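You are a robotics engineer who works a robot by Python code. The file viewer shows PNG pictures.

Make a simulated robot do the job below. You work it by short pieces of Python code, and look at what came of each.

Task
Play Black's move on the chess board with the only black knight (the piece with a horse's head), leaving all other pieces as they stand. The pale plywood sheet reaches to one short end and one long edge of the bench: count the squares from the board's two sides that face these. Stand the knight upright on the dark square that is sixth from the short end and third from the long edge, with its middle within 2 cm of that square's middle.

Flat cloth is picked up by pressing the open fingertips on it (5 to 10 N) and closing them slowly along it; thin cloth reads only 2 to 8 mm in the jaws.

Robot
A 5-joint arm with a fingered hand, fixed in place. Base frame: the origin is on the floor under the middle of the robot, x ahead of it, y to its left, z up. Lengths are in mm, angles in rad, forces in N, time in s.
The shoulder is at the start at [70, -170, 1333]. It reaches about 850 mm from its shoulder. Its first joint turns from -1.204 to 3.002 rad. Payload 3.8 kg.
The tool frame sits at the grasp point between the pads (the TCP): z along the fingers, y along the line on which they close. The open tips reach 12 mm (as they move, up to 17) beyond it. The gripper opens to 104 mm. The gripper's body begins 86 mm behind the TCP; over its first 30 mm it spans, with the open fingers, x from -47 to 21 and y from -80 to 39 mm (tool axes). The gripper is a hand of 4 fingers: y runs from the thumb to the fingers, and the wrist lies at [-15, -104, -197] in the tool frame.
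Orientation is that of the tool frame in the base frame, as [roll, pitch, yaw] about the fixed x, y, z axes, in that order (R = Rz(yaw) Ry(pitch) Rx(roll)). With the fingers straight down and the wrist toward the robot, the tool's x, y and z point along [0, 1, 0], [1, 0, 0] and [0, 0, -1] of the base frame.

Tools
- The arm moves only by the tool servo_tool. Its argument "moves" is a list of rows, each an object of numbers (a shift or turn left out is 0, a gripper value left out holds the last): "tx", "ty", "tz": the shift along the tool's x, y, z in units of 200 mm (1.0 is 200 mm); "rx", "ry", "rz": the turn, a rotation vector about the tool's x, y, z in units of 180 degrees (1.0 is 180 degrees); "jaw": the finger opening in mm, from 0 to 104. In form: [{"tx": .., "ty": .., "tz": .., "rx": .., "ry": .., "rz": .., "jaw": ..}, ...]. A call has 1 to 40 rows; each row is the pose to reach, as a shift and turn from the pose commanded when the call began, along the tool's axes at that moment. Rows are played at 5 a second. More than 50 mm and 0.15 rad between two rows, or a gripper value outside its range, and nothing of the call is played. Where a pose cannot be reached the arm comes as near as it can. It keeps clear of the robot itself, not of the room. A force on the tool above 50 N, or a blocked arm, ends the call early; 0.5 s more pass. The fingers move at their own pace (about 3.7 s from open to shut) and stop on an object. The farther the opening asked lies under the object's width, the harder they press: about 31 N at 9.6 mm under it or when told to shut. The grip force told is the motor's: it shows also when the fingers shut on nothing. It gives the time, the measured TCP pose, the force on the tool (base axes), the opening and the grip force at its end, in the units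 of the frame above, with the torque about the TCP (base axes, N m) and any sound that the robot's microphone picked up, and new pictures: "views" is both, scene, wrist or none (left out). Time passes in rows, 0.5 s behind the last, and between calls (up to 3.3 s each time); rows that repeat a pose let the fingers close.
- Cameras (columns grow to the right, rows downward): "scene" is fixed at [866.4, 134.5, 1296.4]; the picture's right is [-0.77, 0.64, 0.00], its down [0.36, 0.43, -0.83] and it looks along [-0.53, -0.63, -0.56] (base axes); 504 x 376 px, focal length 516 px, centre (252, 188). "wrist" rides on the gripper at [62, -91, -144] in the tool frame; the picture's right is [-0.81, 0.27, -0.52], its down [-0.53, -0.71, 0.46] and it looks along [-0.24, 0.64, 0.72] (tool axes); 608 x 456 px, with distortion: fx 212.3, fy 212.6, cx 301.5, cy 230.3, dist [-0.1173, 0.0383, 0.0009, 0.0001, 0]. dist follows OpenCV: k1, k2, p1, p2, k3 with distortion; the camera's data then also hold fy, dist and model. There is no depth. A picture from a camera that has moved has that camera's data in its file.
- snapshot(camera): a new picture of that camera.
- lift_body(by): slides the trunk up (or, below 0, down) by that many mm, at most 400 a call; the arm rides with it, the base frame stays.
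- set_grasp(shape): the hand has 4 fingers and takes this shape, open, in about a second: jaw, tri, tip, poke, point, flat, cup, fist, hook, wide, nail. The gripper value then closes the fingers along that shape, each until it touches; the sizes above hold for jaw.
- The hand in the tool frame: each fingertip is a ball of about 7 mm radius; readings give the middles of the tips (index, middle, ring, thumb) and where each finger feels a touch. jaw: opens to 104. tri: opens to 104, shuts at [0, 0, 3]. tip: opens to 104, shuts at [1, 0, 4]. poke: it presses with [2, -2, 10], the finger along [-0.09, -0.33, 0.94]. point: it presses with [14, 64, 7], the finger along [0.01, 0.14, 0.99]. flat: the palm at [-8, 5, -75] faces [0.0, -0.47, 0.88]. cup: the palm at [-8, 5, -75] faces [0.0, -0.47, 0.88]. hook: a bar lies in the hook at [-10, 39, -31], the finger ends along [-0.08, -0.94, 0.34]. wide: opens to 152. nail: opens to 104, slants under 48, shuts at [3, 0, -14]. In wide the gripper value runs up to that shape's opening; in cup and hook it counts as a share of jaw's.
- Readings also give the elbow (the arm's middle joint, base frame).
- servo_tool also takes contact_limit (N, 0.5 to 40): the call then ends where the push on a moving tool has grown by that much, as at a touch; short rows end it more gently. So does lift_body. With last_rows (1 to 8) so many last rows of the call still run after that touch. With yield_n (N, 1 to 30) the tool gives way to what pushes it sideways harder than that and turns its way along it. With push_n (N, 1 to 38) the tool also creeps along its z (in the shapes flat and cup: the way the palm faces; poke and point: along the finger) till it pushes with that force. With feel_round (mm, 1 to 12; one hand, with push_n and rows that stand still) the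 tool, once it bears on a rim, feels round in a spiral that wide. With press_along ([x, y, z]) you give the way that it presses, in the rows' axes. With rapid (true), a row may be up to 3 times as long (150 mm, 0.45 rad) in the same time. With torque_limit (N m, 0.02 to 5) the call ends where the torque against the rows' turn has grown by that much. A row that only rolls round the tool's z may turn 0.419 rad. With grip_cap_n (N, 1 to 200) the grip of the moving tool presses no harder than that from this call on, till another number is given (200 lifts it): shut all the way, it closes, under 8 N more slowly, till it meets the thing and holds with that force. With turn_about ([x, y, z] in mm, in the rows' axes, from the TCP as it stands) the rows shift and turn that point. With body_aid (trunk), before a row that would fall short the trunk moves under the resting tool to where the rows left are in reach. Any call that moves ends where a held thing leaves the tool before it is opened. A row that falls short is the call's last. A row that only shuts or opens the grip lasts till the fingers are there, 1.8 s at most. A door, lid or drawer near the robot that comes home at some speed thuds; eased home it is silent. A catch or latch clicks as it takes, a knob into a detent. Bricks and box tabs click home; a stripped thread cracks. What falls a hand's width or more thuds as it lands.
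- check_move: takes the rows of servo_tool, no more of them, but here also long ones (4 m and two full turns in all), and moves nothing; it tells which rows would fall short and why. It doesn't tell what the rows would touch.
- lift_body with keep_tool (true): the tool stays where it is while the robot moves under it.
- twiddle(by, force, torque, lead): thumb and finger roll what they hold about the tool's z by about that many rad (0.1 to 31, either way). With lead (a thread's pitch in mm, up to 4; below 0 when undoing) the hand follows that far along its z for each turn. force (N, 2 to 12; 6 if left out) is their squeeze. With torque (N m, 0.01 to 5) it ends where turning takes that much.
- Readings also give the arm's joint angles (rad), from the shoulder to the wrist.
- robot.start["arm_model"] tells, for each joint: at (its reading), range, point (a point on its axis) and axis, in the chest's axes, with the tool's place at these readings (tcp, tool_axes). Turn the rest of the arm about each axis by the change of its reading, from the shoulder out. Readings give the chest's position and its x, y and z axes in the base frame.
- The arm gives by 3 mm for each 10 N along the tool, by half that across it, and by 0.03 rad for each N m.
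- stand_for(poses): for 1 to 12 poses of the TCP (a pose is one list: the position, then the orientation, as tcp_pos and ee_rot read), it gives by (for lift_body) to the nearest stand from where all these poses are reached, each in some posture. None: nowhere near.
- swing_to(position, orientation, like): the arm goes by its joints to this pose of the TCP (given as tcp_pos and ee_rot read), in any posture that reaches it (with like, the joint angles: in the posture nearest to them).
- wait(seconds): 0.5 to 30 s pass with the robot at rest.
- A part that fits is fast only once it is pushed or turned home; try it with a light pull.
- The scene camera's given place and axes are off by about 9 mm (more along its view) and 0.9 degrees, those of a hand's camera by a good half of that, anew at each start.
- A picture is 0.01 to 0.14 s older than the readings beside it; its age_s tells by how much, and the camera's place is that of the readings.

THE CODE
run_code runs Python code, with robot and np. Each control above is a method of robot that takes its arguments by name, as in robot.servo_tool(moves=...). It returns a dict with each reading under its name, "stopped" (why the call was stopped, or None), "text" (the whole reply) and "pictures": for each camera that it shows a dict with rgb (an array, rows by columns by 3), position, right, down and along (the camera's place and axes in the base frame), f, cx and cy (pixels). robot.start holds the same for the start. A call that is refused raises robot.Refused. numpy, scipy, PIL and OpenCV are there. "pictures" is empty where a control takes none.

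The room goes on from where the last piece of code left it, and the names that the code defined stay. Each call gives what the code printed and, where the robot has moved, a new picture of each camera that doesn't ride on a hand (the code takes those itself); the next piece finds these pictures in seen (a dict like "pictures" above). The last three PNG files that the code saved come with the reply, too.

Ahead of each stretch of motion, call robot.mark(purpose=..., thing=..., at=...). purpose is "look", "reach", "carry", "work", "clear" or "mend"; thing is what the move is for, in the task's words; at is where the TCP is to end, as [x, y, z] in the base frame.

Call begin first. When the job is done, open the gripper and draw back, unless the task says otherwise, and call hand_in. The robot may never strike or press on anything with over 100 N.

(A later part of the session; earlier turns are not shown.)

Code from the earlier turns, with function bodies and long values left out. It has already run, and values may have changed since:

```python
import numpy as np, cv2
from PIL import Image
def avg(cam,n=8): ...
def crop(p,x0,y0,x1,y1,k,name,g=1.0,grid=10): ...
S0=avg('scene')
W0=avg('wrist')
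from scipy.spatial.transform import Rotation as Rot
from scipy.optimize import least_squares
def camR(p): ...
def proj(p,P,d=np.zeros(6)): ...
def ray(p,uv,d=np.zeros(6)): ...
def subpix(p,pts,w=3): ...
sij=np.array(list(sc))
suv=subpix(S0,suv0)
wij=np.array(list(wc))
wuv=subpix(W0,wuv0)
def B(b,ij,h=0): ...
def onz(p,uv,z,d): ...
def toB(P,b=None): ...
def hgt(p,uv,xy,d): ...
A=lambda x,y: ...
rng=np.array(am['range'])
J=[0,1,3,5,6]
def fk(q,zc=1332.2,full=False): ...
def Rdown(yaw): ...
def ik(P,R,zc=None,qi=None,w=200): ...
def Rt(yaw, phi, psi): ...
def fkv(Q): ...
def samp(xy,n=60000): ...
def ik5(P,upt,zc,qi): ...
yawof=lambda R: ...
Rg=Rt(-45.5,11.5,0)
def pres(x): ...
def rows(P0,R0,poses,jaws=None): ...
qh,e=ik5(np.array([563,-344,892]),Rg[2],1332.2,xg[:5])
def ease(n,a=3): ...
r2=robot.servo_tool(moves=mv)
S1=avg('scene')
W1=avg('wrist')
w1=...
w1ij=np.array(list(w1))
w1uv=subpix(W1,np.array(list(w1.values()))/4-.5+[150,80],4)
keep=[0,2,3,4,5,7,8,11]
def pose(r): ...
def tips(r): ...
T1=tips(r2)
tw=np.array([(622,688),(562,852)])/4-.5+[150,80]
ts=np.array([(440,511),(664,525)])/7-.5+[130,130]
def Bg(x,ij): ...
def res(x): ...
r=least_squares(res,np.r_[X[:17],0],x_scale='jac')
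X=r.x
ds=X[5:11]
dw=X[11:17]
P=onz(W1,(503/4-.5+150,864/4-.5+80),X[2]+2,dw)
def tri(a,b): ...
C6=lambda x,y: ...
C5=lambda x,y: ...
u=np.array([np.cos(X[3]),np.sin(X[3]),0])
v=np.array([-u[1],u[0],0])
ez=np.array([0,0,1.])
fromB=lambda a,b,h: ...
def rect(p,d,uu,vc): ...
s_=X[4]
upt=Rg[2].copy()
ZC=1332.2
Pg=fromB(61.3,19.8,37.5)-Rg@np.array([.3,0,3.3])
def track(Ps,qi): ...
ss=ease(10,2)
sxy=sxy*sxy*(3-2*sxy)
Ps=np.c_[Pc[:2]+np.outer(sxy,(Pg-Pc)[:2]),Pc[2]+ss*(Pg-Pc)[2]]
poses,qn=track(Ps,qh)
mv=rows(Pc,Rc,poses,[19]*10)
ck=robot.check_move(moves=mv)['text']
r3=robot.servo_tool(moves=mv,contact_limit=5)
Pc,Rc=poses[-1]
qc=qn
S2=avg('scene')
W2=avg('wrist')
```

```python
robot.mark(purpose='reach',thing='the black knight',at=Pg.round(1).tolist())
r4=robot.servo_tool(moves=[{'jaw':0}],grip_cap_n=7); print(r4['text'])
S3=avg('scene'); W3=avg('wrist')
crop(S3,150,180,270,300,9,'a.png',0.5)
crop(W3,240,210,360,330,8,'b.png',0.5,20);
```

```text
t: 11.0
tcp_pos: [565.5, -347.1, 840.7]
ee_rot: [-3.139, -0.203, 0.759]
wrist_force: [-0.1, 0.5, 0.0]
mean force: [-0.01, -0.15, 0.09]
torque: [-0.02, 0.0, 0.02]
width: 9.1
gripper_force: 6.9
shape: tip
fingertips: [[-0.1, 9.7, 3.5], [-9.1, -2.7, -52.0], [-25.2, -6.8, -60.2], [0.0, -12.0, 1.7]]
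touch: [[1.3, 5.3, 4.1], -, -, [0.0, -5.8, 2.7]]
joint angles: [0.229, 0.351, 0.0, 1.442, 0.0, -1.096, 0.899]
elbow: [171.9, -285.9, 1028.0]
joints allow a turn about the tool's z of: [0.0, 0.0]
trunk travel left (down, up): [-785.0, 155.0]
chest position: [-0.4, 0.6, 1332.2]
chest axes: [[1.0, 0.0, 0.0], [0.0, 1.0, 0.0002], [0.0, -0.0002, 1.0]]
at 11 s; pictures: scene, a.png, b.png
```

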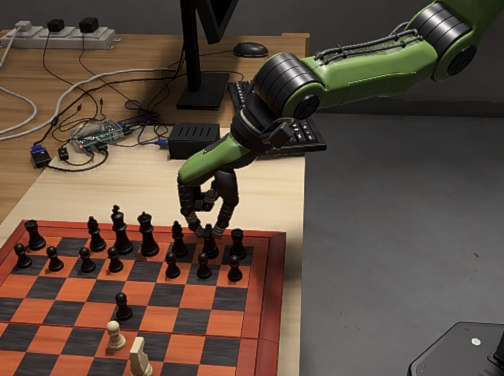

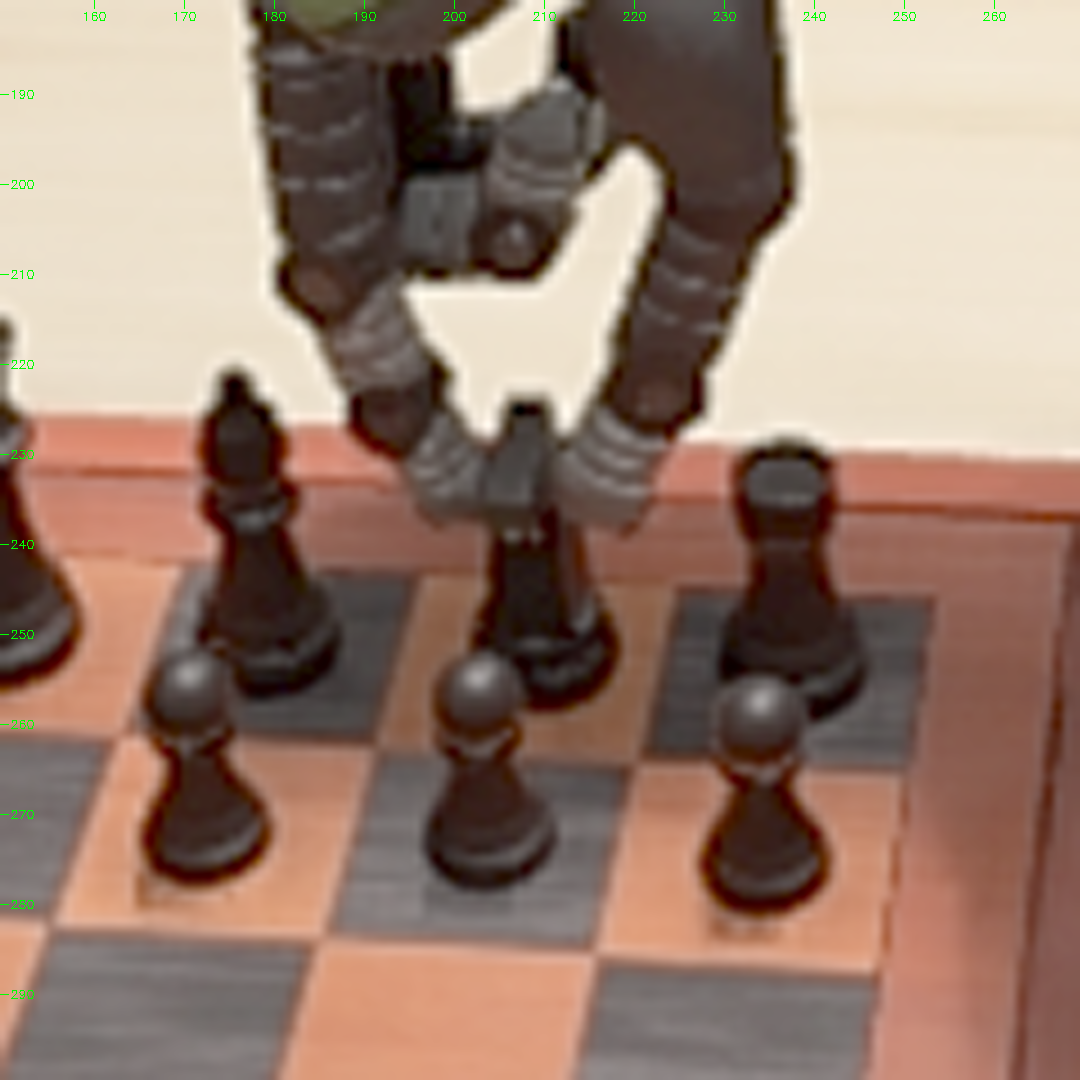

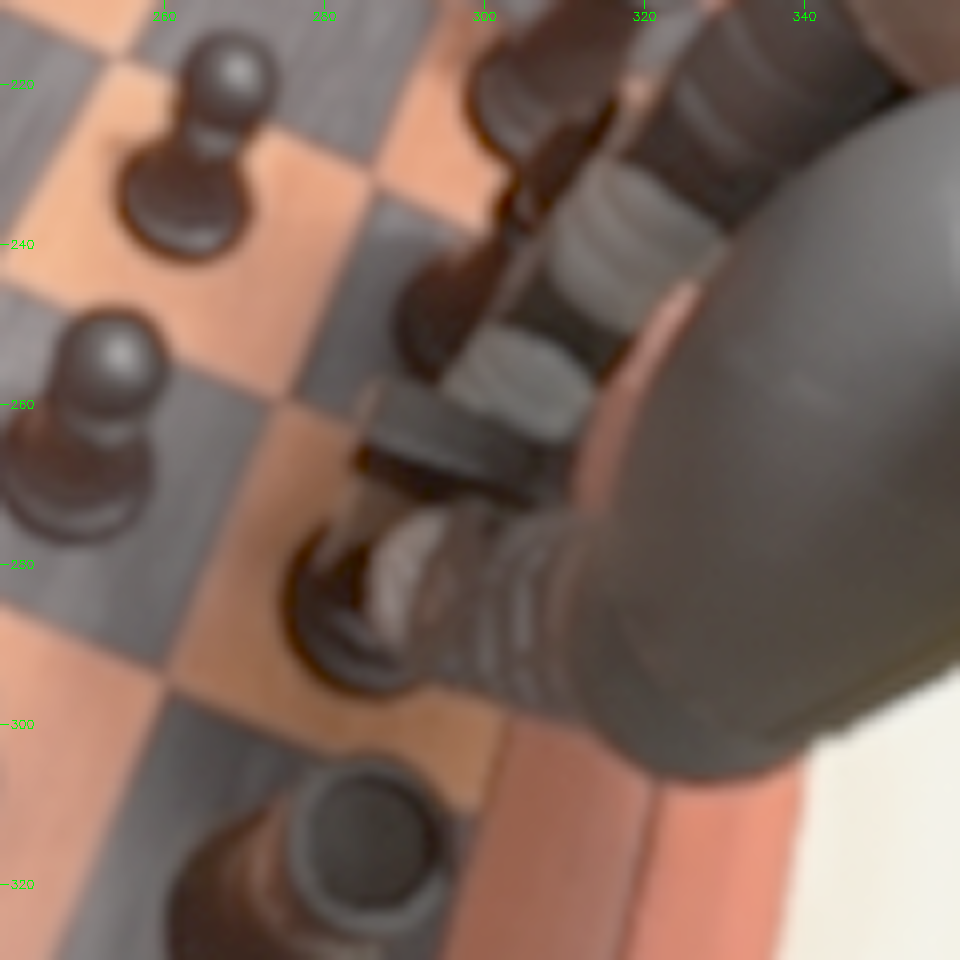

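```python
kb=onz(S3,(546/9-.5+150,656/9-.5+180),X[2]+1,ds); print(toB(kb))
tgt=B(X,[2.5,2.5])[0]
Pp=Pg+(tgt-fromB(59.7,20,0)); print(Pp)
H=58; d=Pp-Pg; L=np.linalg.norm(d); dn=d/L; rr=16
path=[(0,h) for h in np.linspace(0,H-rr,30)]+[(rr-rr*np.cos(a),H-rr+rr*np.sin(a)) for a in np.linspace(.05,np.pi/2,20)]+[(L-rr+rr*np.sin(a),H-rr+rr*np.cos(a)) for a in np.linspace(0,np.pi/2,20)]+[(L,h) for h in np.linspace(H-rr-1,8,20)]
path=np.array(path); sl=np.r_[0,np.cumsum(np.linalg.norm(np.diff(path,axis=0),axis=1))]
ss=ease(19,3)*sl[-1]
Ps=Pg+np.outer(np.interp(ss,sl,path[:,0]),dn)+np.outer(np.interp(ss,sl,path[:,1]),ez)
poses,qn=track(Ps,qc); print([round(yawof(R)) for _,R in poses])
mv=rows(Pc,Rc,poses)
ck=robot.check_move(moves=mv)['text']; print(ck); assert ck.startswith('every row')
robot.mark(purpose='carry',thing='the black knight',at=Pp.round(1).tolist())
r5=robot.servo_tool(moves=mv); print(r5['text'],r5['stopped'])
Pc,Rc=poses[-1]; qc=qn
S4=avg('scene'); W4=avg('wrist')
crop(S4,105,200,265,330,7,'a.png',0.5)
crop(W4,240,210,360,330,8,'b.png',0.5,20);
print(proj(S4,[tgt,tgt+9*ez],ds),proj(W4,[tgt,tgt+10*ez],dw))
```

```text
[[59.478 18.527  1.   ]]
[ 656.36  -319.638  840.603]
[-46, -47, -47, -48, -49, -49, -48, -47, -46, -44, -43, -42, -41, -40, -40, -39, -39, -39, -39]
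every row is in reach
fingertips at the last pose, as now bent (base frame): [[665.0, -325.0, 845.0], [642.0, -333.0, 898.0], [628.0, -344.0, 903.0], [647.0, -312.0, 847.0]]
t: 14.8
tcp_pos: [656.5, -320.5, 865.3]
ee_rot: [-3.139, -0.203, 0.886]
wrist_force: [-0.6, 0.1, -0.1]
torque: [0.06, -0.02, 0.01]
width: 0.2
gripper_force: 4.3
shape: tip
fingertips: [[1.3, 5.6, 3.5], [-8.4, -3.2, -46.4], [-24.8, -7.3, -55.6], [0.3, -7.5, 2.1]]
joint angles: [0.522, 0.26, 0.0, 1.114, 0.0, -1.014, 0.696]
elbow: [257.6, -256.2, 1060.7]
joints allow a turn about the tool's z of: [0.0, 0.0]
trunk travel left (down, up): [-785.0, 155.0]
chest position: [-0.3, 0.7, 1332.2]
chest axes: [[1.0, 0.0, -0.0001], [0.0, 1.0, 0.0002], [0.0001, -0.0002, 1.0]]
stopped in row 17: the held thing left the tool; the commanded pose is now the measured one stopped in row 17: the held thing left the tool; the commanded pose is now the measured one
[[166.588 294.395]
 [165.811 289.517]] [[278.794 293.728]
 [281.184 290.876]]
at 15 s; pictures: scene, a.png, b.png
```

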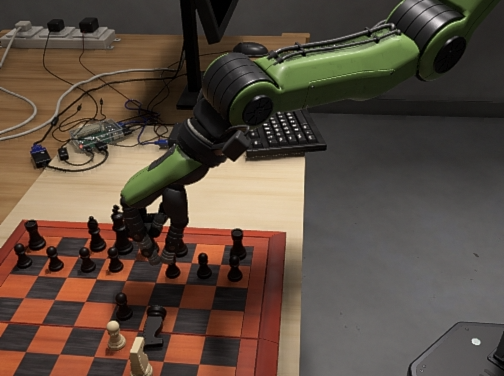

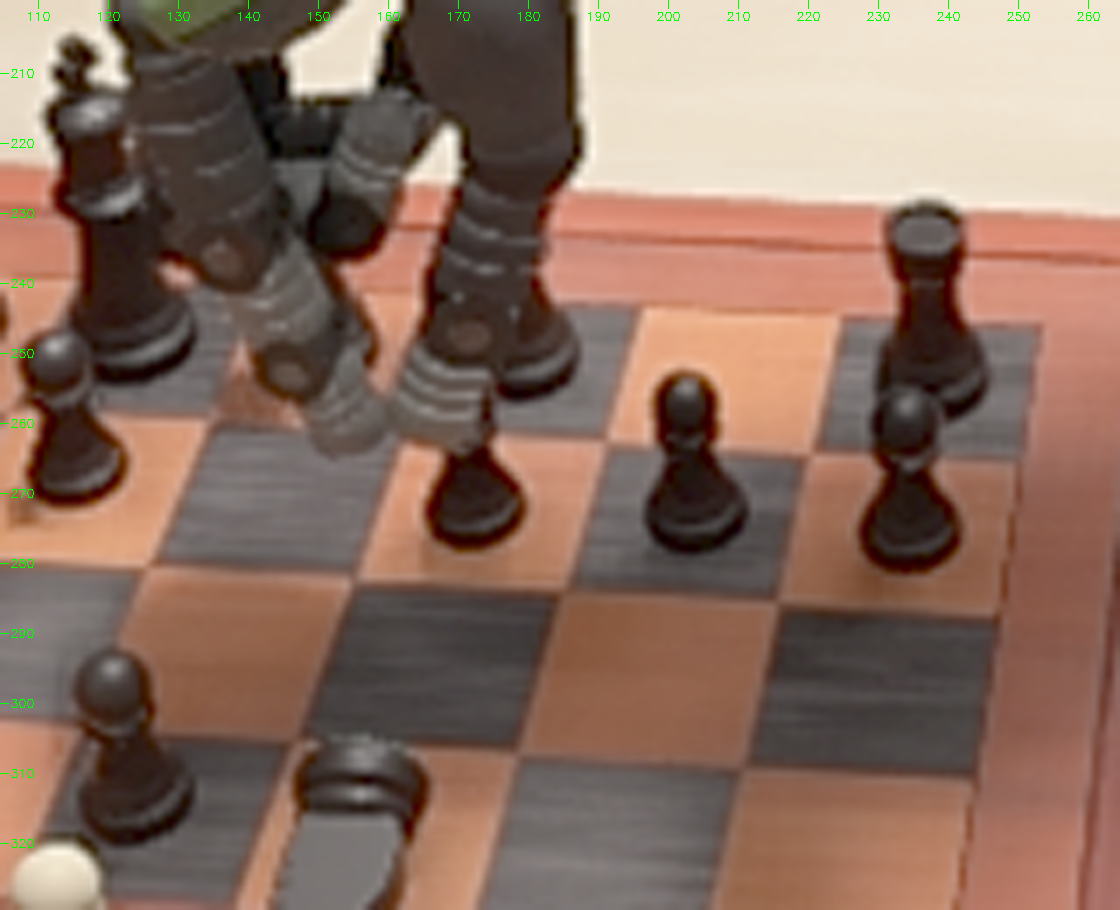

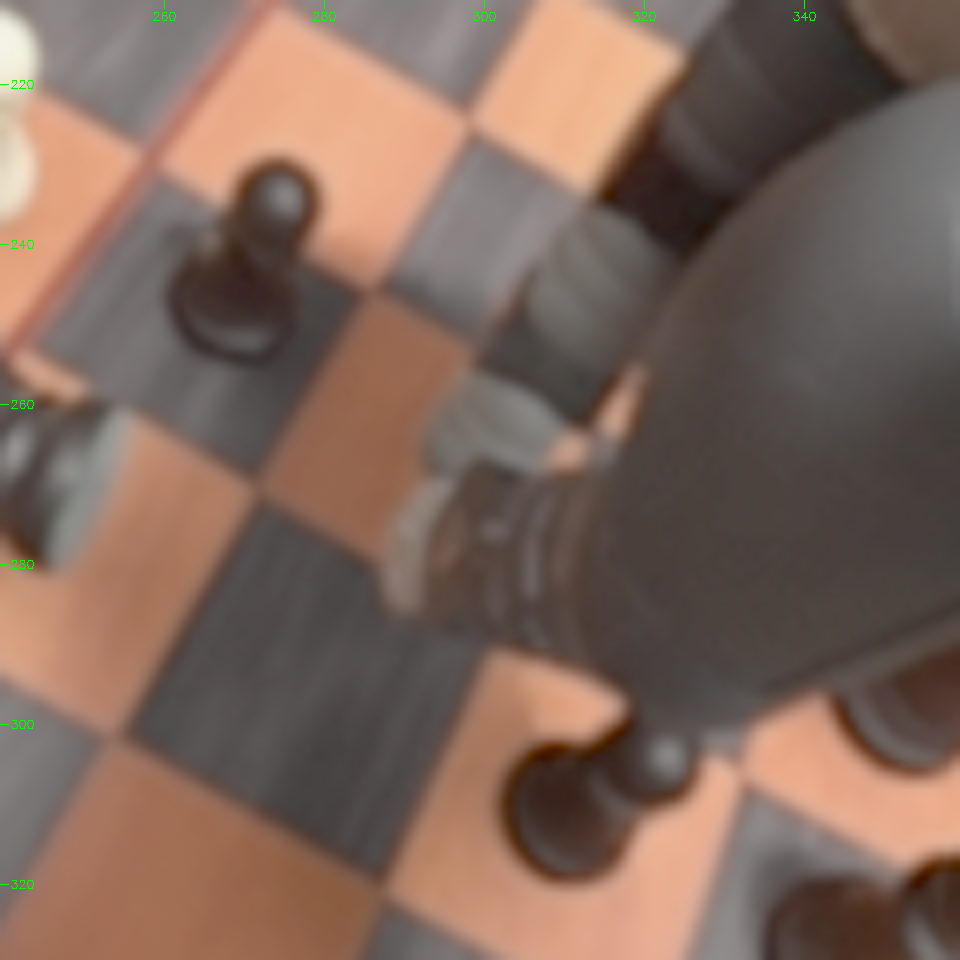

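```python
S4=avg('scene',12); W4=avg('wrist',12)
crop(S4,100,285,200,376,11,'a.png',0.5)
crop(W4,175,215,295,305,10,'b.png',0.55,10)
crop(W4,0,60,460,456,3,'c.png',0.8,20);
```

```text
at 15 s; pictures: a.png, b.png, c.png
```

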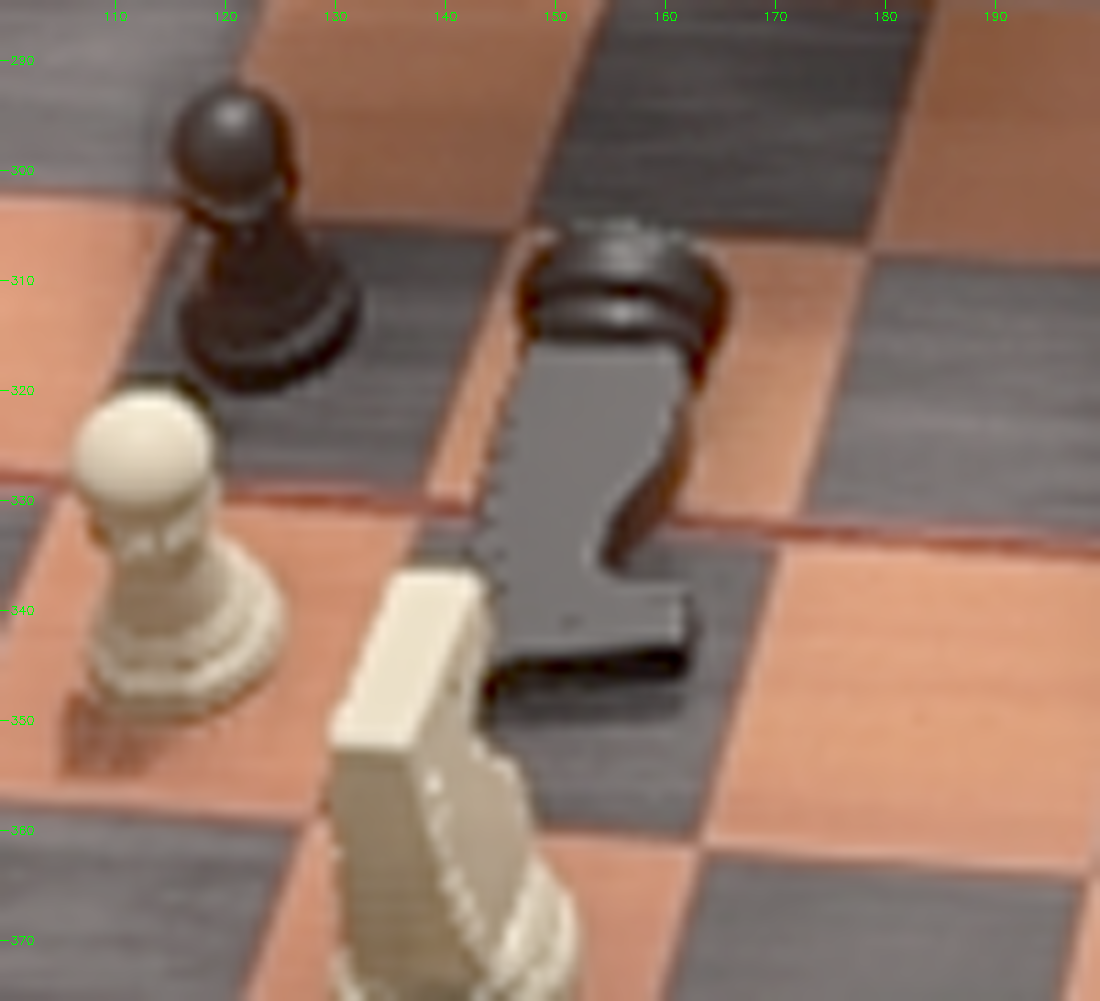

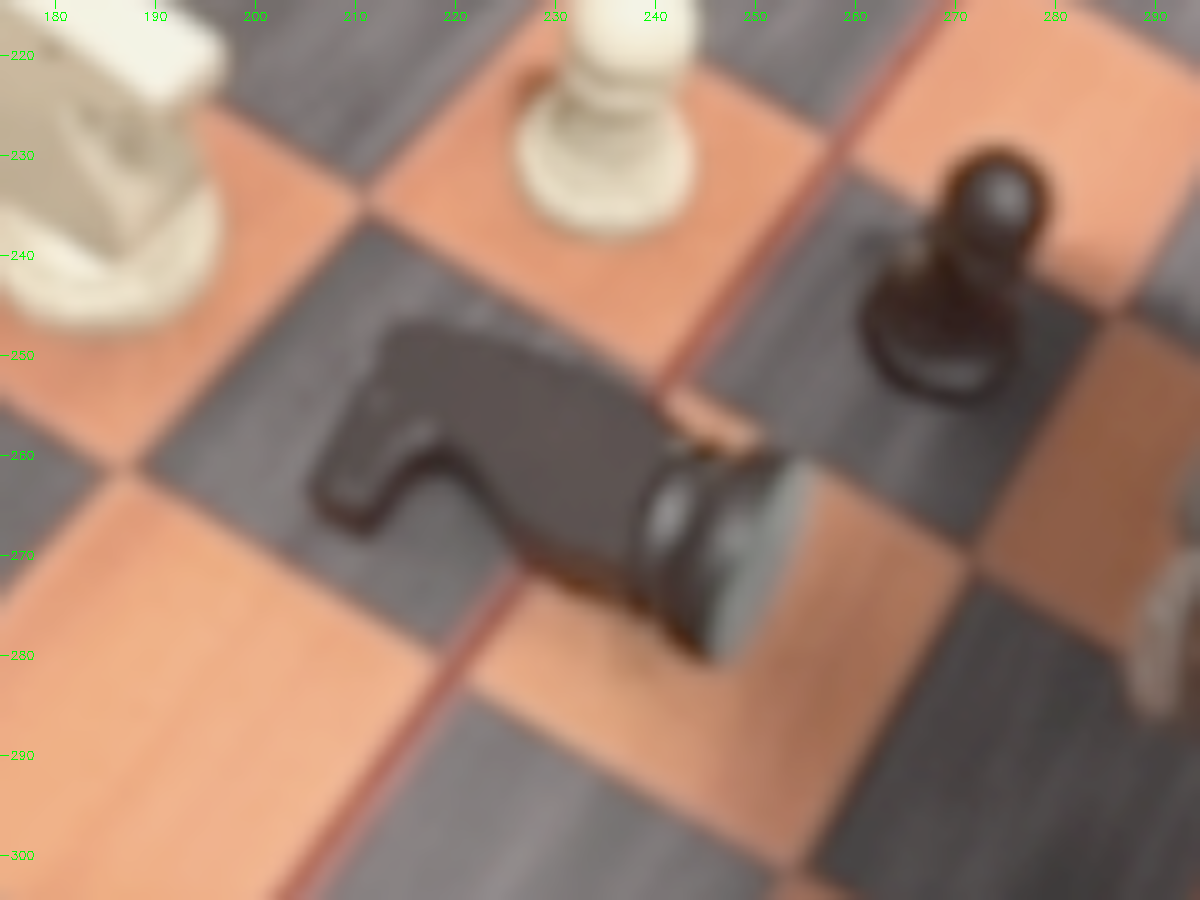

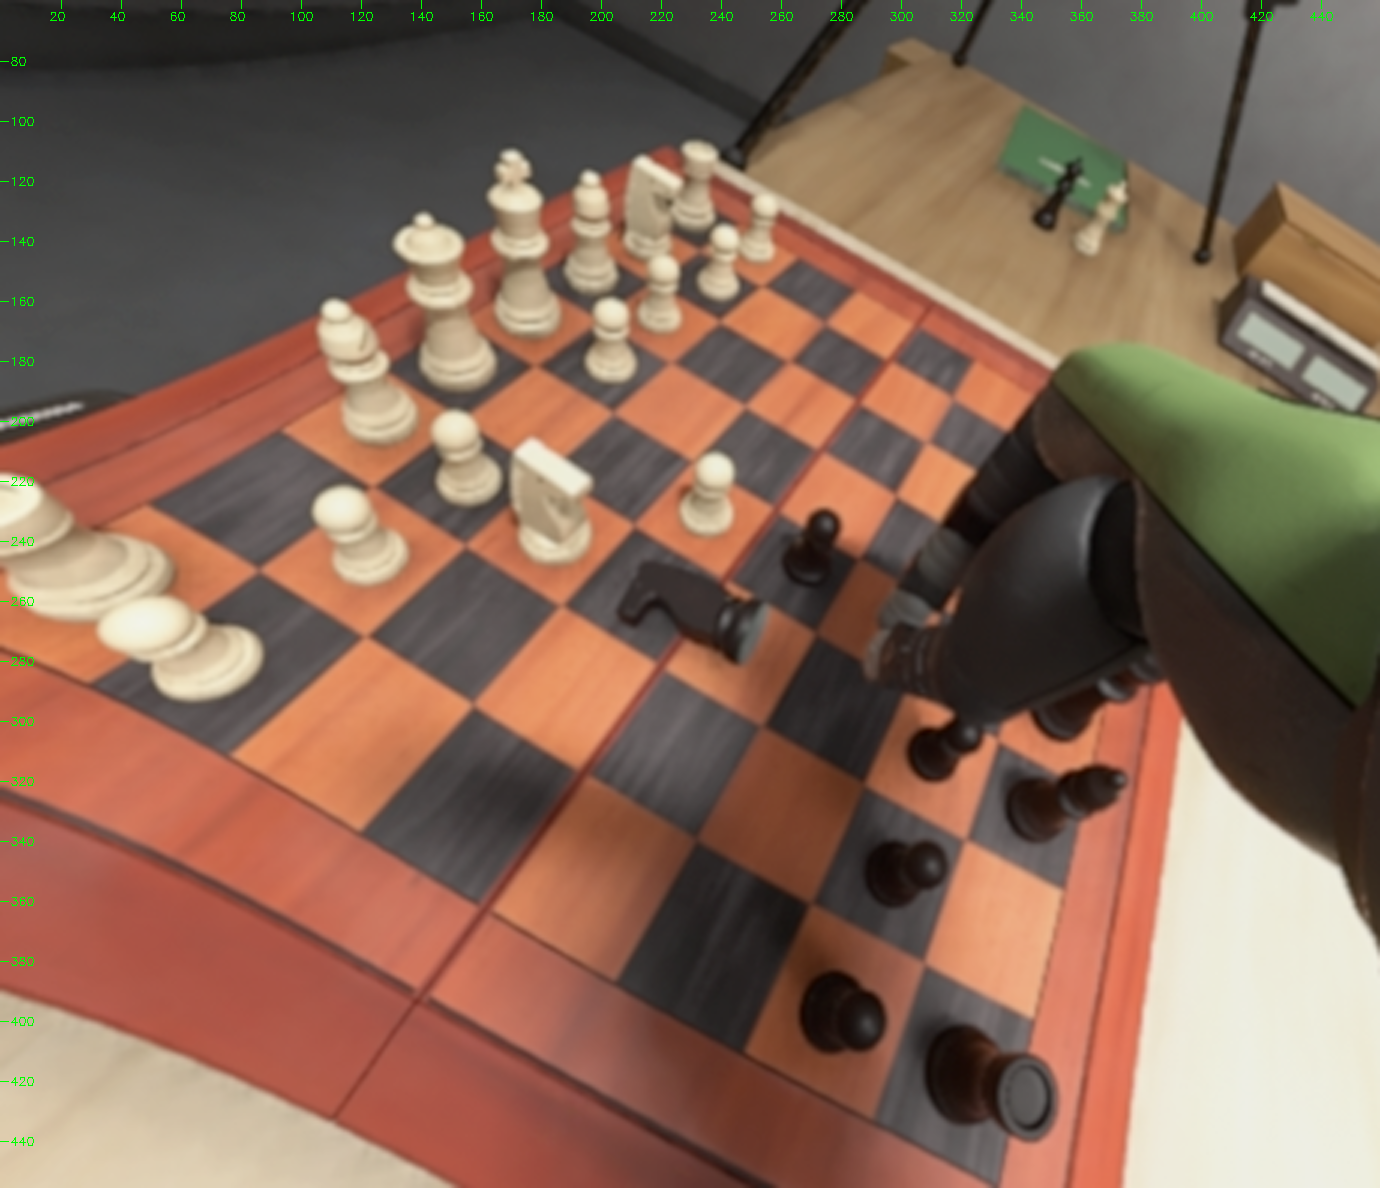

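```python
def autoc(p,ijs,w=4):
    ijs=np.array(ijs); g=proj(p,Bg(X,ijs),dw); m=subpix(p,g,w); ok=np.linalg.norm(m-g,axis=1)<2.5; print(ok.sum(),len(ok),(m-g)[ok].mean(0)); return ijs[ok],m[ok]
obs=[(W0,wij[keep],wuv[keep]),(W1,w1ij,w1uv),
     (W2,*autoc(W2,[(1,1),(2,1),(3,1),(1,2),(2,2),(1,3),(2,3),(3,3),(5,3),(1,5),(2,5),(3,5),(1,6),(2,6),(5,5),(5,6),(6,5)])),
     (W4,*autoc(W4,[(1,1),(2,1),(1,2),(2,2),(1,3),(2,3),(3,3),(4,3),(5,3),(1,5),(2,5),(3,5),(1,6),(2,6),(5,5),(4,6),(5,6),(6,5)]))]
def res(x):
    ds=x[5:11];dw=x[11:17]
    return np.r_[(proj(S1,T1,ds)-ts).ravel()/.8,(proj(W1,T1,dw)-tw).ravel()/1.5,(proj(S0,Bg(x,sij),ds)-suv).ravel()/.25,np.concatenate([(proj(p,Bg(x,ij),dw)-m).ravel()/.35 for p,ij,m in obs]),ds/[4,4,7,.009,.009,.009],dw/[2.5,2.5,4,.005,.005,.005]]
r=least_squares(res,X,x_scale='jac',loss='soft_l1'); print(X); X=r.x; ds=X[5:11]; dw=X[11:17]
print(X, np.sqrt(np.diag(np.linalg.inv(r.jac.T@r.jac))),r.fun.std())
u=np.array([np.cos(X[3]),np.sin(X[3]),0]); v=np.array([-u[1],u[0],0]); s_=X[4]
a_=lambda x,y:(x/11-.5+100,y/11-.5+285); b_=lambda x,y:(x/10-.5+175,y/10-.5+215)
for n,a,b in [('nose top',(685,645),(315,492)),('nose bot',(688,590),(362,518)),('throat',(598,560),(438,447)),('back foot',(527,347),(688,440)),('chest foot',(682,345),(632,578))]:
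    print(n,toB(tri(ray(S4,a_(*a),ds),ray(W4,b_(*b),dw))))
def top(p,d,hf,u0=70,v0=125,n=90,g=.55):
    uu,vv=np.meshgrid(np.arange(u0+n,u0,-.125),np.arange(v0,v0+n,.125))
    hh=hf(uu,vv) if callable(hf) else hf+0*uu
    P=X[:3]+uu.reshape(-1,1)*u+vv.reshape(-1,1)*v+hh.reshape(-1,1)*ez
    m=proj(p,P,d).reshape(*vv.shape,2).astype(np.float32)
    im=cv2.remap((255*(p['rgb']/255)**g).astype(np.uint8),m[...,0],m[...,1],cv2.INTER_CUBIC); im[::80,::2]=(0,255,0); im[::2,::80]=(0,255,0)
    for k in range(n//10):
        cv2.putText(im,str(u0+n-10*k),(80*k+2,12),0,.45,(255,255,0),1); cv2.putText(im,str(v0+10*k),(2,80*k-3),0,.45,(255,255,0),1)
    return im
hf=lambda a,b:np.clip(16-(b-153)*.2,8,16)
Image.fromarray(np.hstack([top(S4,ds,hf),top(W4,dw,hf)])).save('a.png')
```

```text
17 17 [-0.146 -1.344]
18 18 [0.101 0.981]
[ 509.739 -316.713  799.93    -0.792   41.386   -6.102   -2.125    0.839   -0.002   -0.014    0.013    1.851   -4.002   -7.106   -0.006   -0.002
   -0.002   -0.353]
[ 509.228 -315.563  802.666   -0.787   40.512   -2.512   -2.3     14.865   -0.003   -0.018    0.01     0.598   -0.197   -5.638    0.      -0.001
   -0.008   -0.377] [0.478 0.693 1.151 0.002 0.083 1.82  1.795 1.552 0.002 0.002 0.001 0.749 0.74  1.124 0.001 0.001 0.002 0.193] 0.8942754146785242
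nose top [[ 86.967 182.97    7.072]]
nose bot [[ 87.342 177.162   8.367]]
throat [[ 97.363 175.248   9.825]]
back foot [[109.609 153.396  16.67 ]]
chest foot [[ 93.836 150.178  15.058]]
at 15 s; pictures: a.png
```

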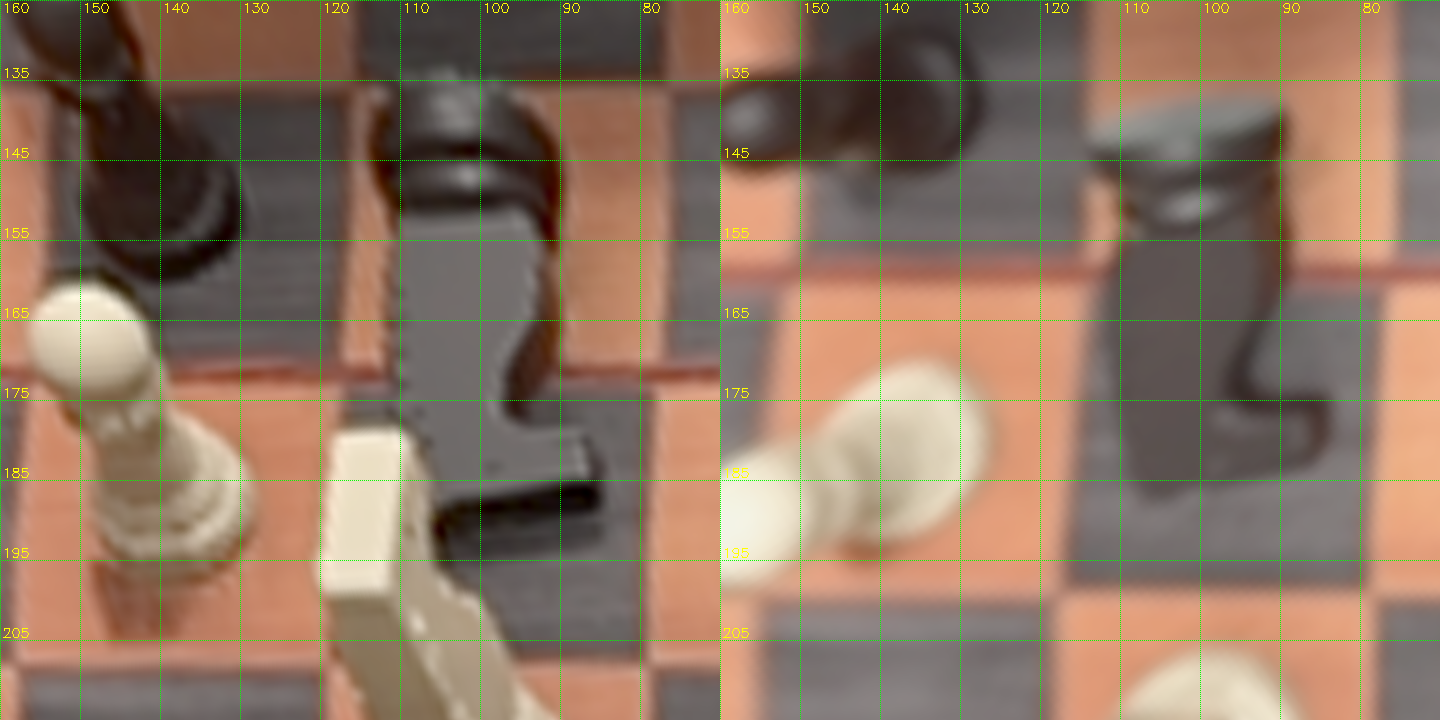

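```python
def res2(x):
    ds=x[5:11];dw=x[11:17]; e=x[18:].reshape(-1,6)
    return np.r_[(proj(S1,T1,ds)-ts).ravel()/.8,(proj(W1,T1,dw)-tw).ravel()/1.5,(proj(S0,Bg(x,sij),ds)-suv).ravel()/.25,np.concatenate([(proj(p,Bg(x,ij),dw+e[k])-m).ravel()/.25 for k,(p,ij,m) in enumerate(obs)]),ds/[4,4,7,.009,.009,.009],dw/[2.5,2.5,4,.005,.005,.005],(e/[.3,.3,.3,.0015,.0015,.0015]).ravel()]
r=least_squares(res2,np.r_[X[:18],np.zeros(6*len(obs))],x_scale='jac'); X=r.x[:18]; ds=X[5:11]; dw=X[11:17]; print(r.x,np.sqrt(np.diag(np.linalg.inv(r.jac.T@r.jac)))[:5])
u=np.array([np.cos(X[3]),np.sin(X[3]),0]); v=np.array([-u[1],u[0],0]); s_=X[4]
for n,a,b in [('nose top',(685,645),(315,492)),('throat',(598,560),(438,447)),('back foot',(527,347),(688,440)),('chest foot',(682,345),(632,578))]:
    print(n,toB(tri(ray(S4,a_(*a),ds),ray(W4,b_(*b),dw+r.x[-6:]))))
PT=np.array([0.3,0,3.3])
def ikp(C,qi,yaw=None,phi=None,el=0,zc=None):
    zc=ZC if zc is None else zc
    def f(q):
        p,R=fk(q,zc)
        e=np.radians(yawof(R)-yaw) if yaw is not None else np.radians(phiof(R)-phi)
        return np.r_[p+R@PT-C,200*(R[2,1]-np.sin(np.radians(el))),200*e]
    r=least_squares(f,np.clip(qi,rng[J,0]+1e-4,rng[J,1]-1e-4),bounds=(rng[J,0],rng[J,1])); return r.x,np.abs(r.fun).max()
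phiof=lambda R:np.degrees(np.arctan2(R[2,0],-R[2,2]))
for zc in (1332.2,1230,1130):
    print('zc',zc); q=qc
    for c,yw in [((101,163,9),-40),((101,163,9),-30),((97,167,9),-15),((90,165,9),0),((82,160,9),15),((86,146,9),25),((86,146,9),32),((86,146,9),38)]:
        q,e=ikp(fromB(*c),q,yaw=yw,zc=zc); P,R,ps=fk(q,zc,True); print(yw,q,round(e,1),'phi',round(phiof(R)),'cam',toB(P+R@[62,-91,-144])[0].round(),'wr',toB(ps[3])[0].round(),'elb',toB(ps[2])[0].round())
    for ph in (22,30):
        q,e=ikp(fromB(102,102,17),qc,phi=ph,zc=zc); P,R=fk(q,zc); print('place',ph,q,round(e,1),round(yawof(R)))
```

```text
[ 509.963 -318.509  799.818   -0.788   41.143   -4.907   -3.132    6.908   -0.004   -0.018    0.011    1.734   -2.141   -4.296   -0.002    0.001
   -0.006   -0.58    -0.019    0.2      0.098   -0.003   -0.      -0.      -0.103   -0.158   -0.14     0.001   -0.       0.001    0.159    0.164
   -0.229   -0.001    0.      -0.001   -0.098   -0.174    0.227    0.002   -0.       0.   ] [0.597 0.782 1.079 0.003 0.159]
nose top [[ 88.326 185.642   7.17 ]]
throat [[ 98.881 177.801   9.963]]
back foot [[111.311 155.615  16.9  ]]
chest foot [[ 95.293 152.354  15.263]]
zc 1332.2
-40 [ 0.657  0.178  0.67  -0.624  0.759] 0.0 phi 20 cam [ 10. 162. 169.] wr [  5.  71. 192.] elb [-213.  -88.  286.]
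-30 [ 0.737  0.169  0.563 -0.647  0.517] 0.0 phi 11 cam [  5. 170. 165.] wr [ 14.  84. 203.] elb [-201.  -72.  305.]
-15 [ 0.803  0.149  0.464 -0.634  0.192] 0.0 phi 1 cam [-12. 173. 157.] wr [ 16.  99. 209.] elb [-195.  -57.  321.]
0 [ 0.744  0.133  0.582 -0.673 -0.113] 0.0 phi -10 cam [-35. 161. 144.] wr [  4. 104. 209.] elb [-208.  -62.  305.]
15 [ 0.628  0.119  0.775 -0.684 -0.418] 0.0 phi -21 cam [-59. 136. 125.] wr [-19.  98. 202.] elb [-231.  -78.  277.]
25 [ 0.529  0.128  0.898 -0.617 -0.641] 0.0 phi -31 cam [-67. 104. 103.] wr [-35.  79. 188.] elb [-247.  -99.  257.]
32 [ 0.472  0.122  0.942 -0.517 -0.8  ] 0.0 phi -39 cam [-72.  89.  84.] wr [-50.  70. 174.] elb [-260. -109.  246.]
38 [ 0.419  0.118  0.959 -0.376 -0.949] 0.0 phi -48 cam [-75.  74.  61.] wr [-65.  59. 154.] elb [-272. -119.  237.]
place 22 [ 0.458  0.258  1.007 -0.773  0.939] 0.0 -48
place 30 [ 0.403  0.265  1.041 -0.68   1.106] 0.0 -53
zc 1230
-40 [ 0.611  0.2    1.127 -1.056  0.747] 0.0 phi 18 cam [  9. 168. 168.] wr [  4.  78. 195.] elb [-216. -102.  175.]
-30 [ 0.668  0.19   1.06  -1.089  0.51 ] 0.0 phi 9 cam [  4. 175. 164.] wr [ 13.  90. 204.] elb [-209.  -89.  187.]
-15 [ 0.705  0.167  1.016 -1.094  0.19 ] 0.0 phi -1 cam [-14. 176. 155.] wr [ 13. 104. 210.] elb [-207.  -77.  195.]
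0 [ 0.675  0.149  1.073 -1.094 -0.117] 0.0 phi -11 cam [-37. 163. 142.] wr [  1. 107. 209.] elb [-216.  -77.  187.]
15 [ 0.592  0.134  1.197 -1.063 -0.424] 0.0 phi -22 cam [-61. 137. 123.] wr [-23. 100. 201.] elb [-234.  -88.  168.]
25 [ 0.499  0.146  1.3   -0.977 -0.647] 0.0 phi -33 cam [-69. 105.  99.] wr [-40.  80. 186.] elb [-249. -109.  150.]
32 [ 0.437  0.141  1.348 -0.872 -0.804] 0.0 phi -41 cam [-74.  89.  80.] wr [-54.  71. 170.] elb [-263. -121.  138.]
38 [ 0.372  0.139  1.379 -0.73  -0.949] 0.0 phi -50 cam [-76.  74.  57.] wr [-69.  59. 150.] elb [-277. -134.  128.]
place 22 [ 0.454  0.295  1.371 -1.146  0.991] 0.0 -51
place 30 [ 0.391  0.307  1.416 -1.058  1.162] 0.0 -57
zc 1130
-40 [ 0.698  0.216  1.337 -1.365  0.712] 0.0 phi 16 cam [  9. 173. 168.] wr [  3.  83. 197.] elb [-198.  -91.   95.]
-30 [ 0.749  0.205  1.273 -1.387  0.481] 0.0 phi 8 cam [  3. 178. 164.] wr [ 12.  93. 205.] elb [-192.  -80.  107.]
-15 [ 0.78   0.18   1.233 -1.387  0.167] 0.0 phi -2 cam [-15. 178. 155.] wr [ 12. 106. 210.] elb [-192.  -68.  114.]
0 [ 0.753  0.161  1.287 -1.383 -0.138] 0.0 phi -12 cam [-38. 164. 141.] wr [ -1. 109. 209.] elb [-201.  -67.  106.]
15 [ 0.674  0.145  1.409 -1.351 -0.444] 0.0 phi -23 cam [-62. 138. 121.] wr [-25. 101. 200.] elb [-217.  -76.   86.]
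25 [ 0.577  0.159  1.522 -1.264 -0.669] 0.0 phi -34 cam [-71. 106.  96.] wr [-44.  82. 183.] elb [-231.  -97.   66.]
32 [ 0.507  0.155  1.583 -1.158 -0.826] 0.0 phi -43 cam [-76.  90.  75.] wr [-59.  72. 167.] elb [-246. -110.   52.]
38 [ 0.428  0.155  1.631 -1.013 -0.97 ] 0.0 phi -52 cam [-78.  74.  51.] wr [-74.  60. 144.] elb [-262. -126.   37.]
place 22 [ 0.555  0.322  1.569 -1.455  1.003] 0.0 -54
place 30 [ 0.487  0.336  1.628 -1.377  1.18 ] 0.0 -60
at 15 s; pictures: none, as the robot has not moved
```

```python
s7=lambda x,y:(x/7-.5+130,y/7-.5+130); w4=lambda x,y:(x/4-.5+150,y/4-.5+80)
P1,R1=pose(r2)
for n,a,b in [('i tip',(440,511),(622,688)),('i dip',(395,450),(655,645)),('i pip',(345,335),(705,570)),('i mcp',(360,100),(790,470)),('t tip',(664,525),(562,852)),('t ip',(708,440),(585,868)),('t mcp',(755,265),(690,885))]:
    print(n,R1.T@(tri(ray(S1,s7(*a),ds),ray(W1,w4(*b),dw))-P1))
def hand(w):
    o=w/2-14
    ch=[[(1,20+o,3.8,6),(2,29+o,-7,7.5),(4,39+o*.8,-28,8.5),(10,36,-75,10)],[(0,-21.6-o,2.6,7.5),(2,-29-o,-11,8.5),(2,-36-o*.8,-42,10),(8,-22,-80,15)],
        [(-9,22,-40,8.5),(-9,4,-36,7.5),(-9,-4,-47,7)],[(-27,22,-46,8.5),(-26,2,-44,7.5),(-25,-6,-56,7)]]
    return np.vstack([np.linspace(a,b,8) for c in ch for a,b in zip(c[:-1],c[1:])])
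def pawn(i,j): return [(i*s_,j*s_,30,6.5),(i*s_,j*s_,22,6),(i*s_,j*s_,12,6),(i*s_,j*s_,2,10)]
OB=np.array(sum([pawn(*p) for p in [(3.5,3.5),(3.5,4.5),(.5,1.5),(1.5,1.5),(2.5,1.5),(4.5,1.5),(.5,6.5),(1.5,6.5)]],[])+[(2.5*s_,5.5*s_+dv,h,r_) for dv,h,r_ in [(0,3,11.5),(0,20,10),(0,40,9),(-11,43,6)]]+[(2.5*s_,.5*s_,50,8),(3.5*s_,.5*s_,62,10)])
def clear(P,R,w):
    H=hand(w); c=toB(H[:,:3]@R.T+P)
    D=np.linalg.norm(c[:,None]-OB[None,:,:3],axis=2)-H[:,3:]-OB[None,:,3]
    i,j=np.unravel_index(D.argmin(),D.shape); return round(D.min(),1),int(i),OB[j,:3].round().tolist(),round((c[:,2]-H[:,3]).min(),1)
for h in (50,35,25,18,9.5):
    q,e=ikp(fromB(102.5,165,h),qc,yaw=-35); print(h,q,clear(*fk(q),28))
print(toB(tips(r5)))
```

```text
i tip [-0.28  20.733  4.098]
i dip [-0.122 28.549 -7.381]
i pip [  3.864  35.437 -30.764]
i mcp [ 13.07   25.855 -75.744]
t tip [  1.032 -23.297   2.44 ]
t ip [  3.702 -32.614 -16.864]
t mcp [  2.881 -42.194 -51.392]
50 [ 0.658  0.181  0.845 -0.836  0.635] (np.float64(20.9), 1, [144.0, 185.0, 30.0], np.float64(43.1))
35 [ 0.671  0.178  0.766 -0.768  0.636] (np.float64(11.6), 7, [144.0, 185.0, 30.0], np.float64(28.1))
25 [ 0.684  0.176  0.705 -0.719  0.636] (np.float64(7.2), 7, [144.0, 185.0, 30.0], np.float64(18.1))
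18 [ 0.696  0.174  0.657 -0.681  0.635] (np.float64(5.4), 10, [144.0, 185.0, 30.0], np.float64(11.1))
9.5 [ 0.714  0.172  0.59  -0.63   0.634] (np.float64(3.9), 12, [144.0, 185.0, 30.0], np.float64(2.6))
[[110.071 105.076  62.301]
 [ 97.177 102.46   63.504]]
at 15 s; pictures: none, as the robot has not moved
```

```python
for yw in (-35,-38,-41):
    for vc in (163,165,167,169):
        print(yw,vc,min(clear(*fk(ikp(fromB(102,vc,h),qc,yaw=yw)[0]),28)[0] for h in (25,18,13,9.5)),end=' | ')
print()
def go(cs,key,vals,jaws=None,purpose='mend',els=None,**kw):
    global Pc,Rc,qc
    q=qc; poses=[]
    for k,(c,a) in enumerate(zip(cs,vals)):
        q,e=ikp(fromB(*c),q,el=0 if els is None else els[k],**{key:a}); assert e<.1; poses.append(fk(q,ZC))
    mv=rows(Pc,Rc,poses,jaws)
    ck=robot.check_move(moves=mv)['text']; assert ck.startswith('every row'),ck
    robot.mark(purpose=purpose,thing='the black knight',at=poses[-1][0].round(1).tolist())
    r=robot.servo_tool(moves=mv,**kw); print(r['text'])
    if r['stopped']: Pc,Rc=pose(r); qc=np.array(r['joint angles'])[J]
    else: Pc,Rc=poses[-1]; qc=q
    print('err',pose(r)[0]-poses[-1][0],'tips',toB(tips(r)))
    return r
Pc,Rc=pose(r5); qc=np.array(r5['joint angles'])[J]
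c0=toB(Pc+Rc@PT)[0]; ss=ease(10,2)[:,None]
c3=np.array([102,165.5,30]); c1=c0+[0,35,0]; c2=c3+[0,0,30]
cs=(1-ss)**3*c0+3*ss*(1-ss)**2*c1+3*ss**2*(1-ss)*c2+ss**3*c3
r6=go(cs,'yaw',yawof(Rc)+ss[:,0]*(-38-yawof(Rc)),[28]*10)
S5=avg('scene'); W5=avg('wrist')
crop(S5,100,255,210,365,9,'a.png',0.5)
crop(W5,235,215,355,335,8,'b.png',0.55,20);
```

```text
-35 163 5.9 | -35 165 4.1 | -35 167 2.4 | -35 169 0.7 | -38 163 5.2 | -38 165 6.7 | -38 167 4.9 | -38 169 3.1 | -41 163 2.0 | -41 165 3.7 | -41 167 5.4 | -41 169 5.9 | 
t: 17.3
tcp_pos: [697.6, -276.4, 833.6]
ee_rot: [-3.14, -0.31, 0.909]
wrist_force: [0.2, -0.2, 0.1]
torque: [-0.01, -0.03, 0.01]
width: 29.9
gripper_force: 0.0
shape: tip
fingertips: [[-0.8, 20.8, 3.9], [-8.9, -3.8, -46.9], [-24.7, -6.9, -55.4], [-0.1, -21.8, 1.6]]
joint angles: [0.649, 0.18, 0.0, 0.775, 0.0, -0.738, 0.71]
elbow: [293.8, -229.9, 1084.6]
joints allow a turn about the tool's z of: [0.0, 0.0]
trunk travel left (down, up): [-785.0, 155.0]
chest position: [-0.4, 0.7, 1332.2]
chest axes: [[1.0, 0.0, 0.0], [0.0, 1.0, 0.0002], [0.0, -0.0002, 1.0]]
err [-0.851 -1.199  0.732] tips [[122.984 165.826  29.792]
 [ 80.736 160.391  32.26 ]]
at 17 s; pictures: scene, a.png, b.png
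```

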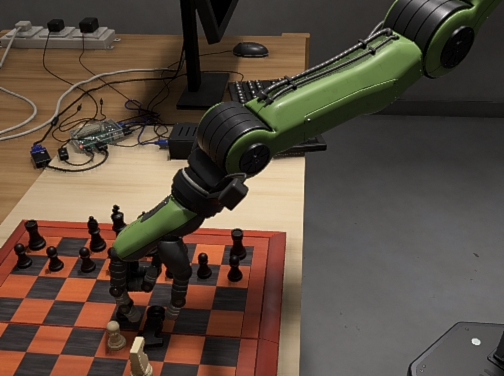

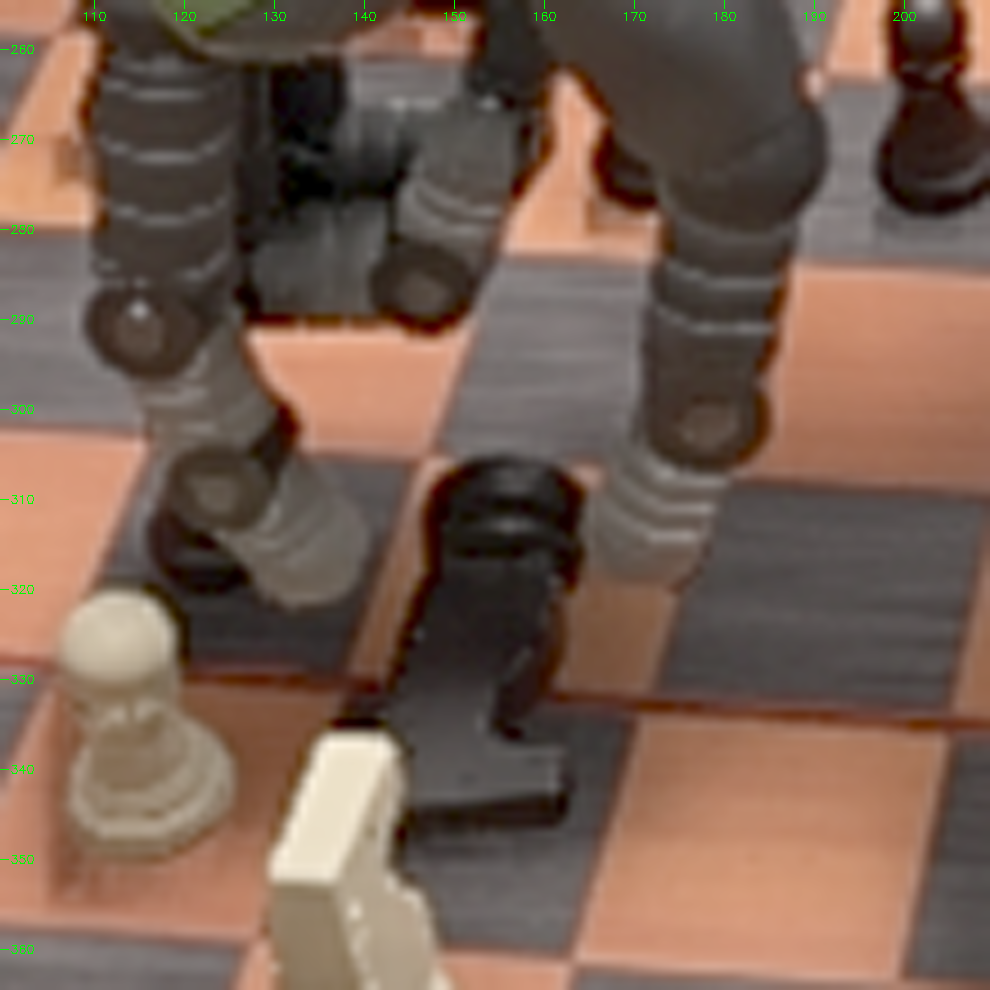

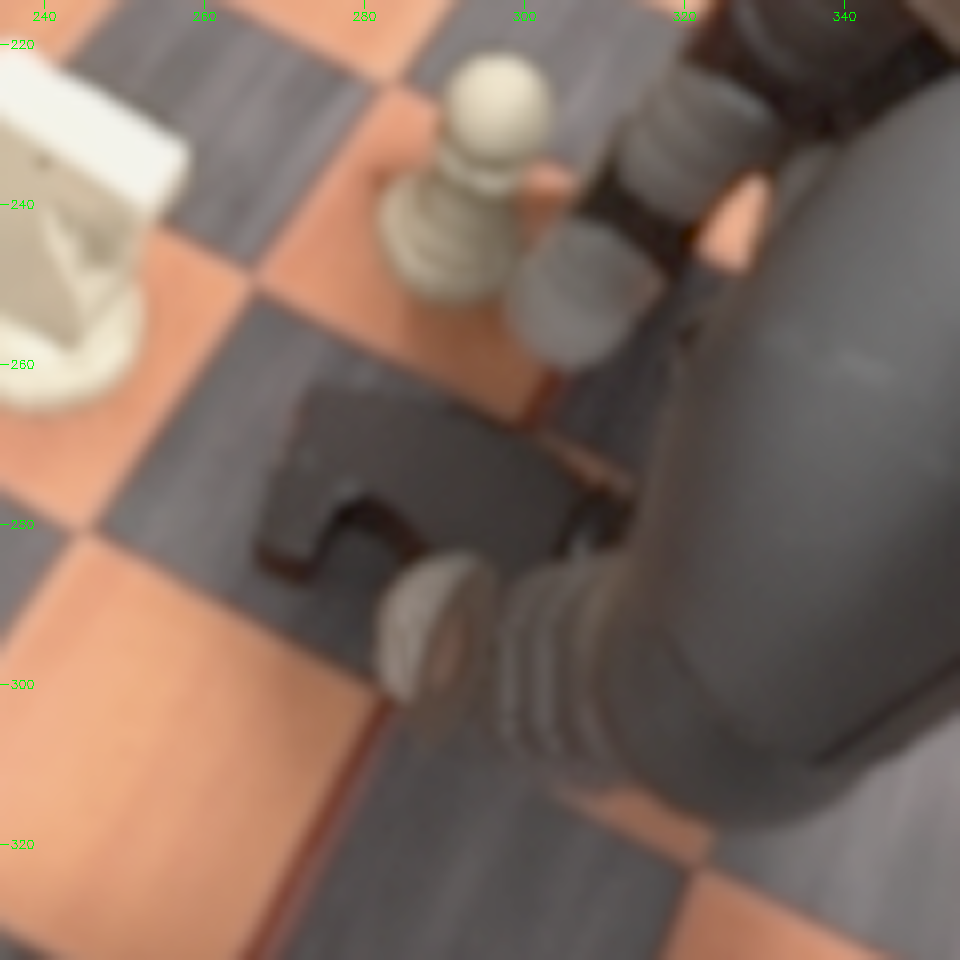

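```python
print(proj(S5,tips(r6),ds),proj(W5,tips(r6),dw))
ss=ease(5,1)[:,None]
cs=c3+ss*(np.array([101.3,166.5,9.3])-c3)
r7=go(cs,'yaw',[-38]*5,contact_limit=3)
S6=avg('scene'); W6=avg('wrist')
crop(S6,100,255,210,365,9,'a.png',0.5)
crop(W6,235,215,355,335,8,'b.png',0.55,20);
```

```text
[[134.485 314.877]
 [170.49  312.119]] [[305.755 252.983]
 [292.638 292.585]]
t: 18.7
tcp_pos: [697.4, -274.2, 811.8]
ee_rot: [-3.141, -0.319, 0.909]
wrist_force: [1.2, 0.8, -0.3]
torque: [-0.02, -0.01, -0.05]
width: 29.9
gripper_force: 0.2
shape: tip
fingertips: [[-0.8, 20.8, 3.9], [-8.9, -3.8, -46.9], [-24.7, -6.9, -55.4], [-0.1, -21.8, 1.6]]
joint angles: [0.684, 0.173, 0.0, 0.632, 0.0, -0.627, 0.709]
elbow: [307.5, -227.3, 1092.5]
joints allow a turn about the tool's z of: [0.0, 0.0]
trunk travel left (down, up): [-785.0, 155.0]
chest position: [-0.3, 0.7, 1332.2]
chest axes: [[1.0, 0.0, -0.0001], [0.0, 1.0, 0.0002], [0.0001, -0.0002, 1.0]]
err [-1.248 -0.176 -0.355] tips [[121.283 167.265   8.016]
 [ 79.033 161.821  10.443]]
at 19 s; pictures: scene, a.png, b.png
```

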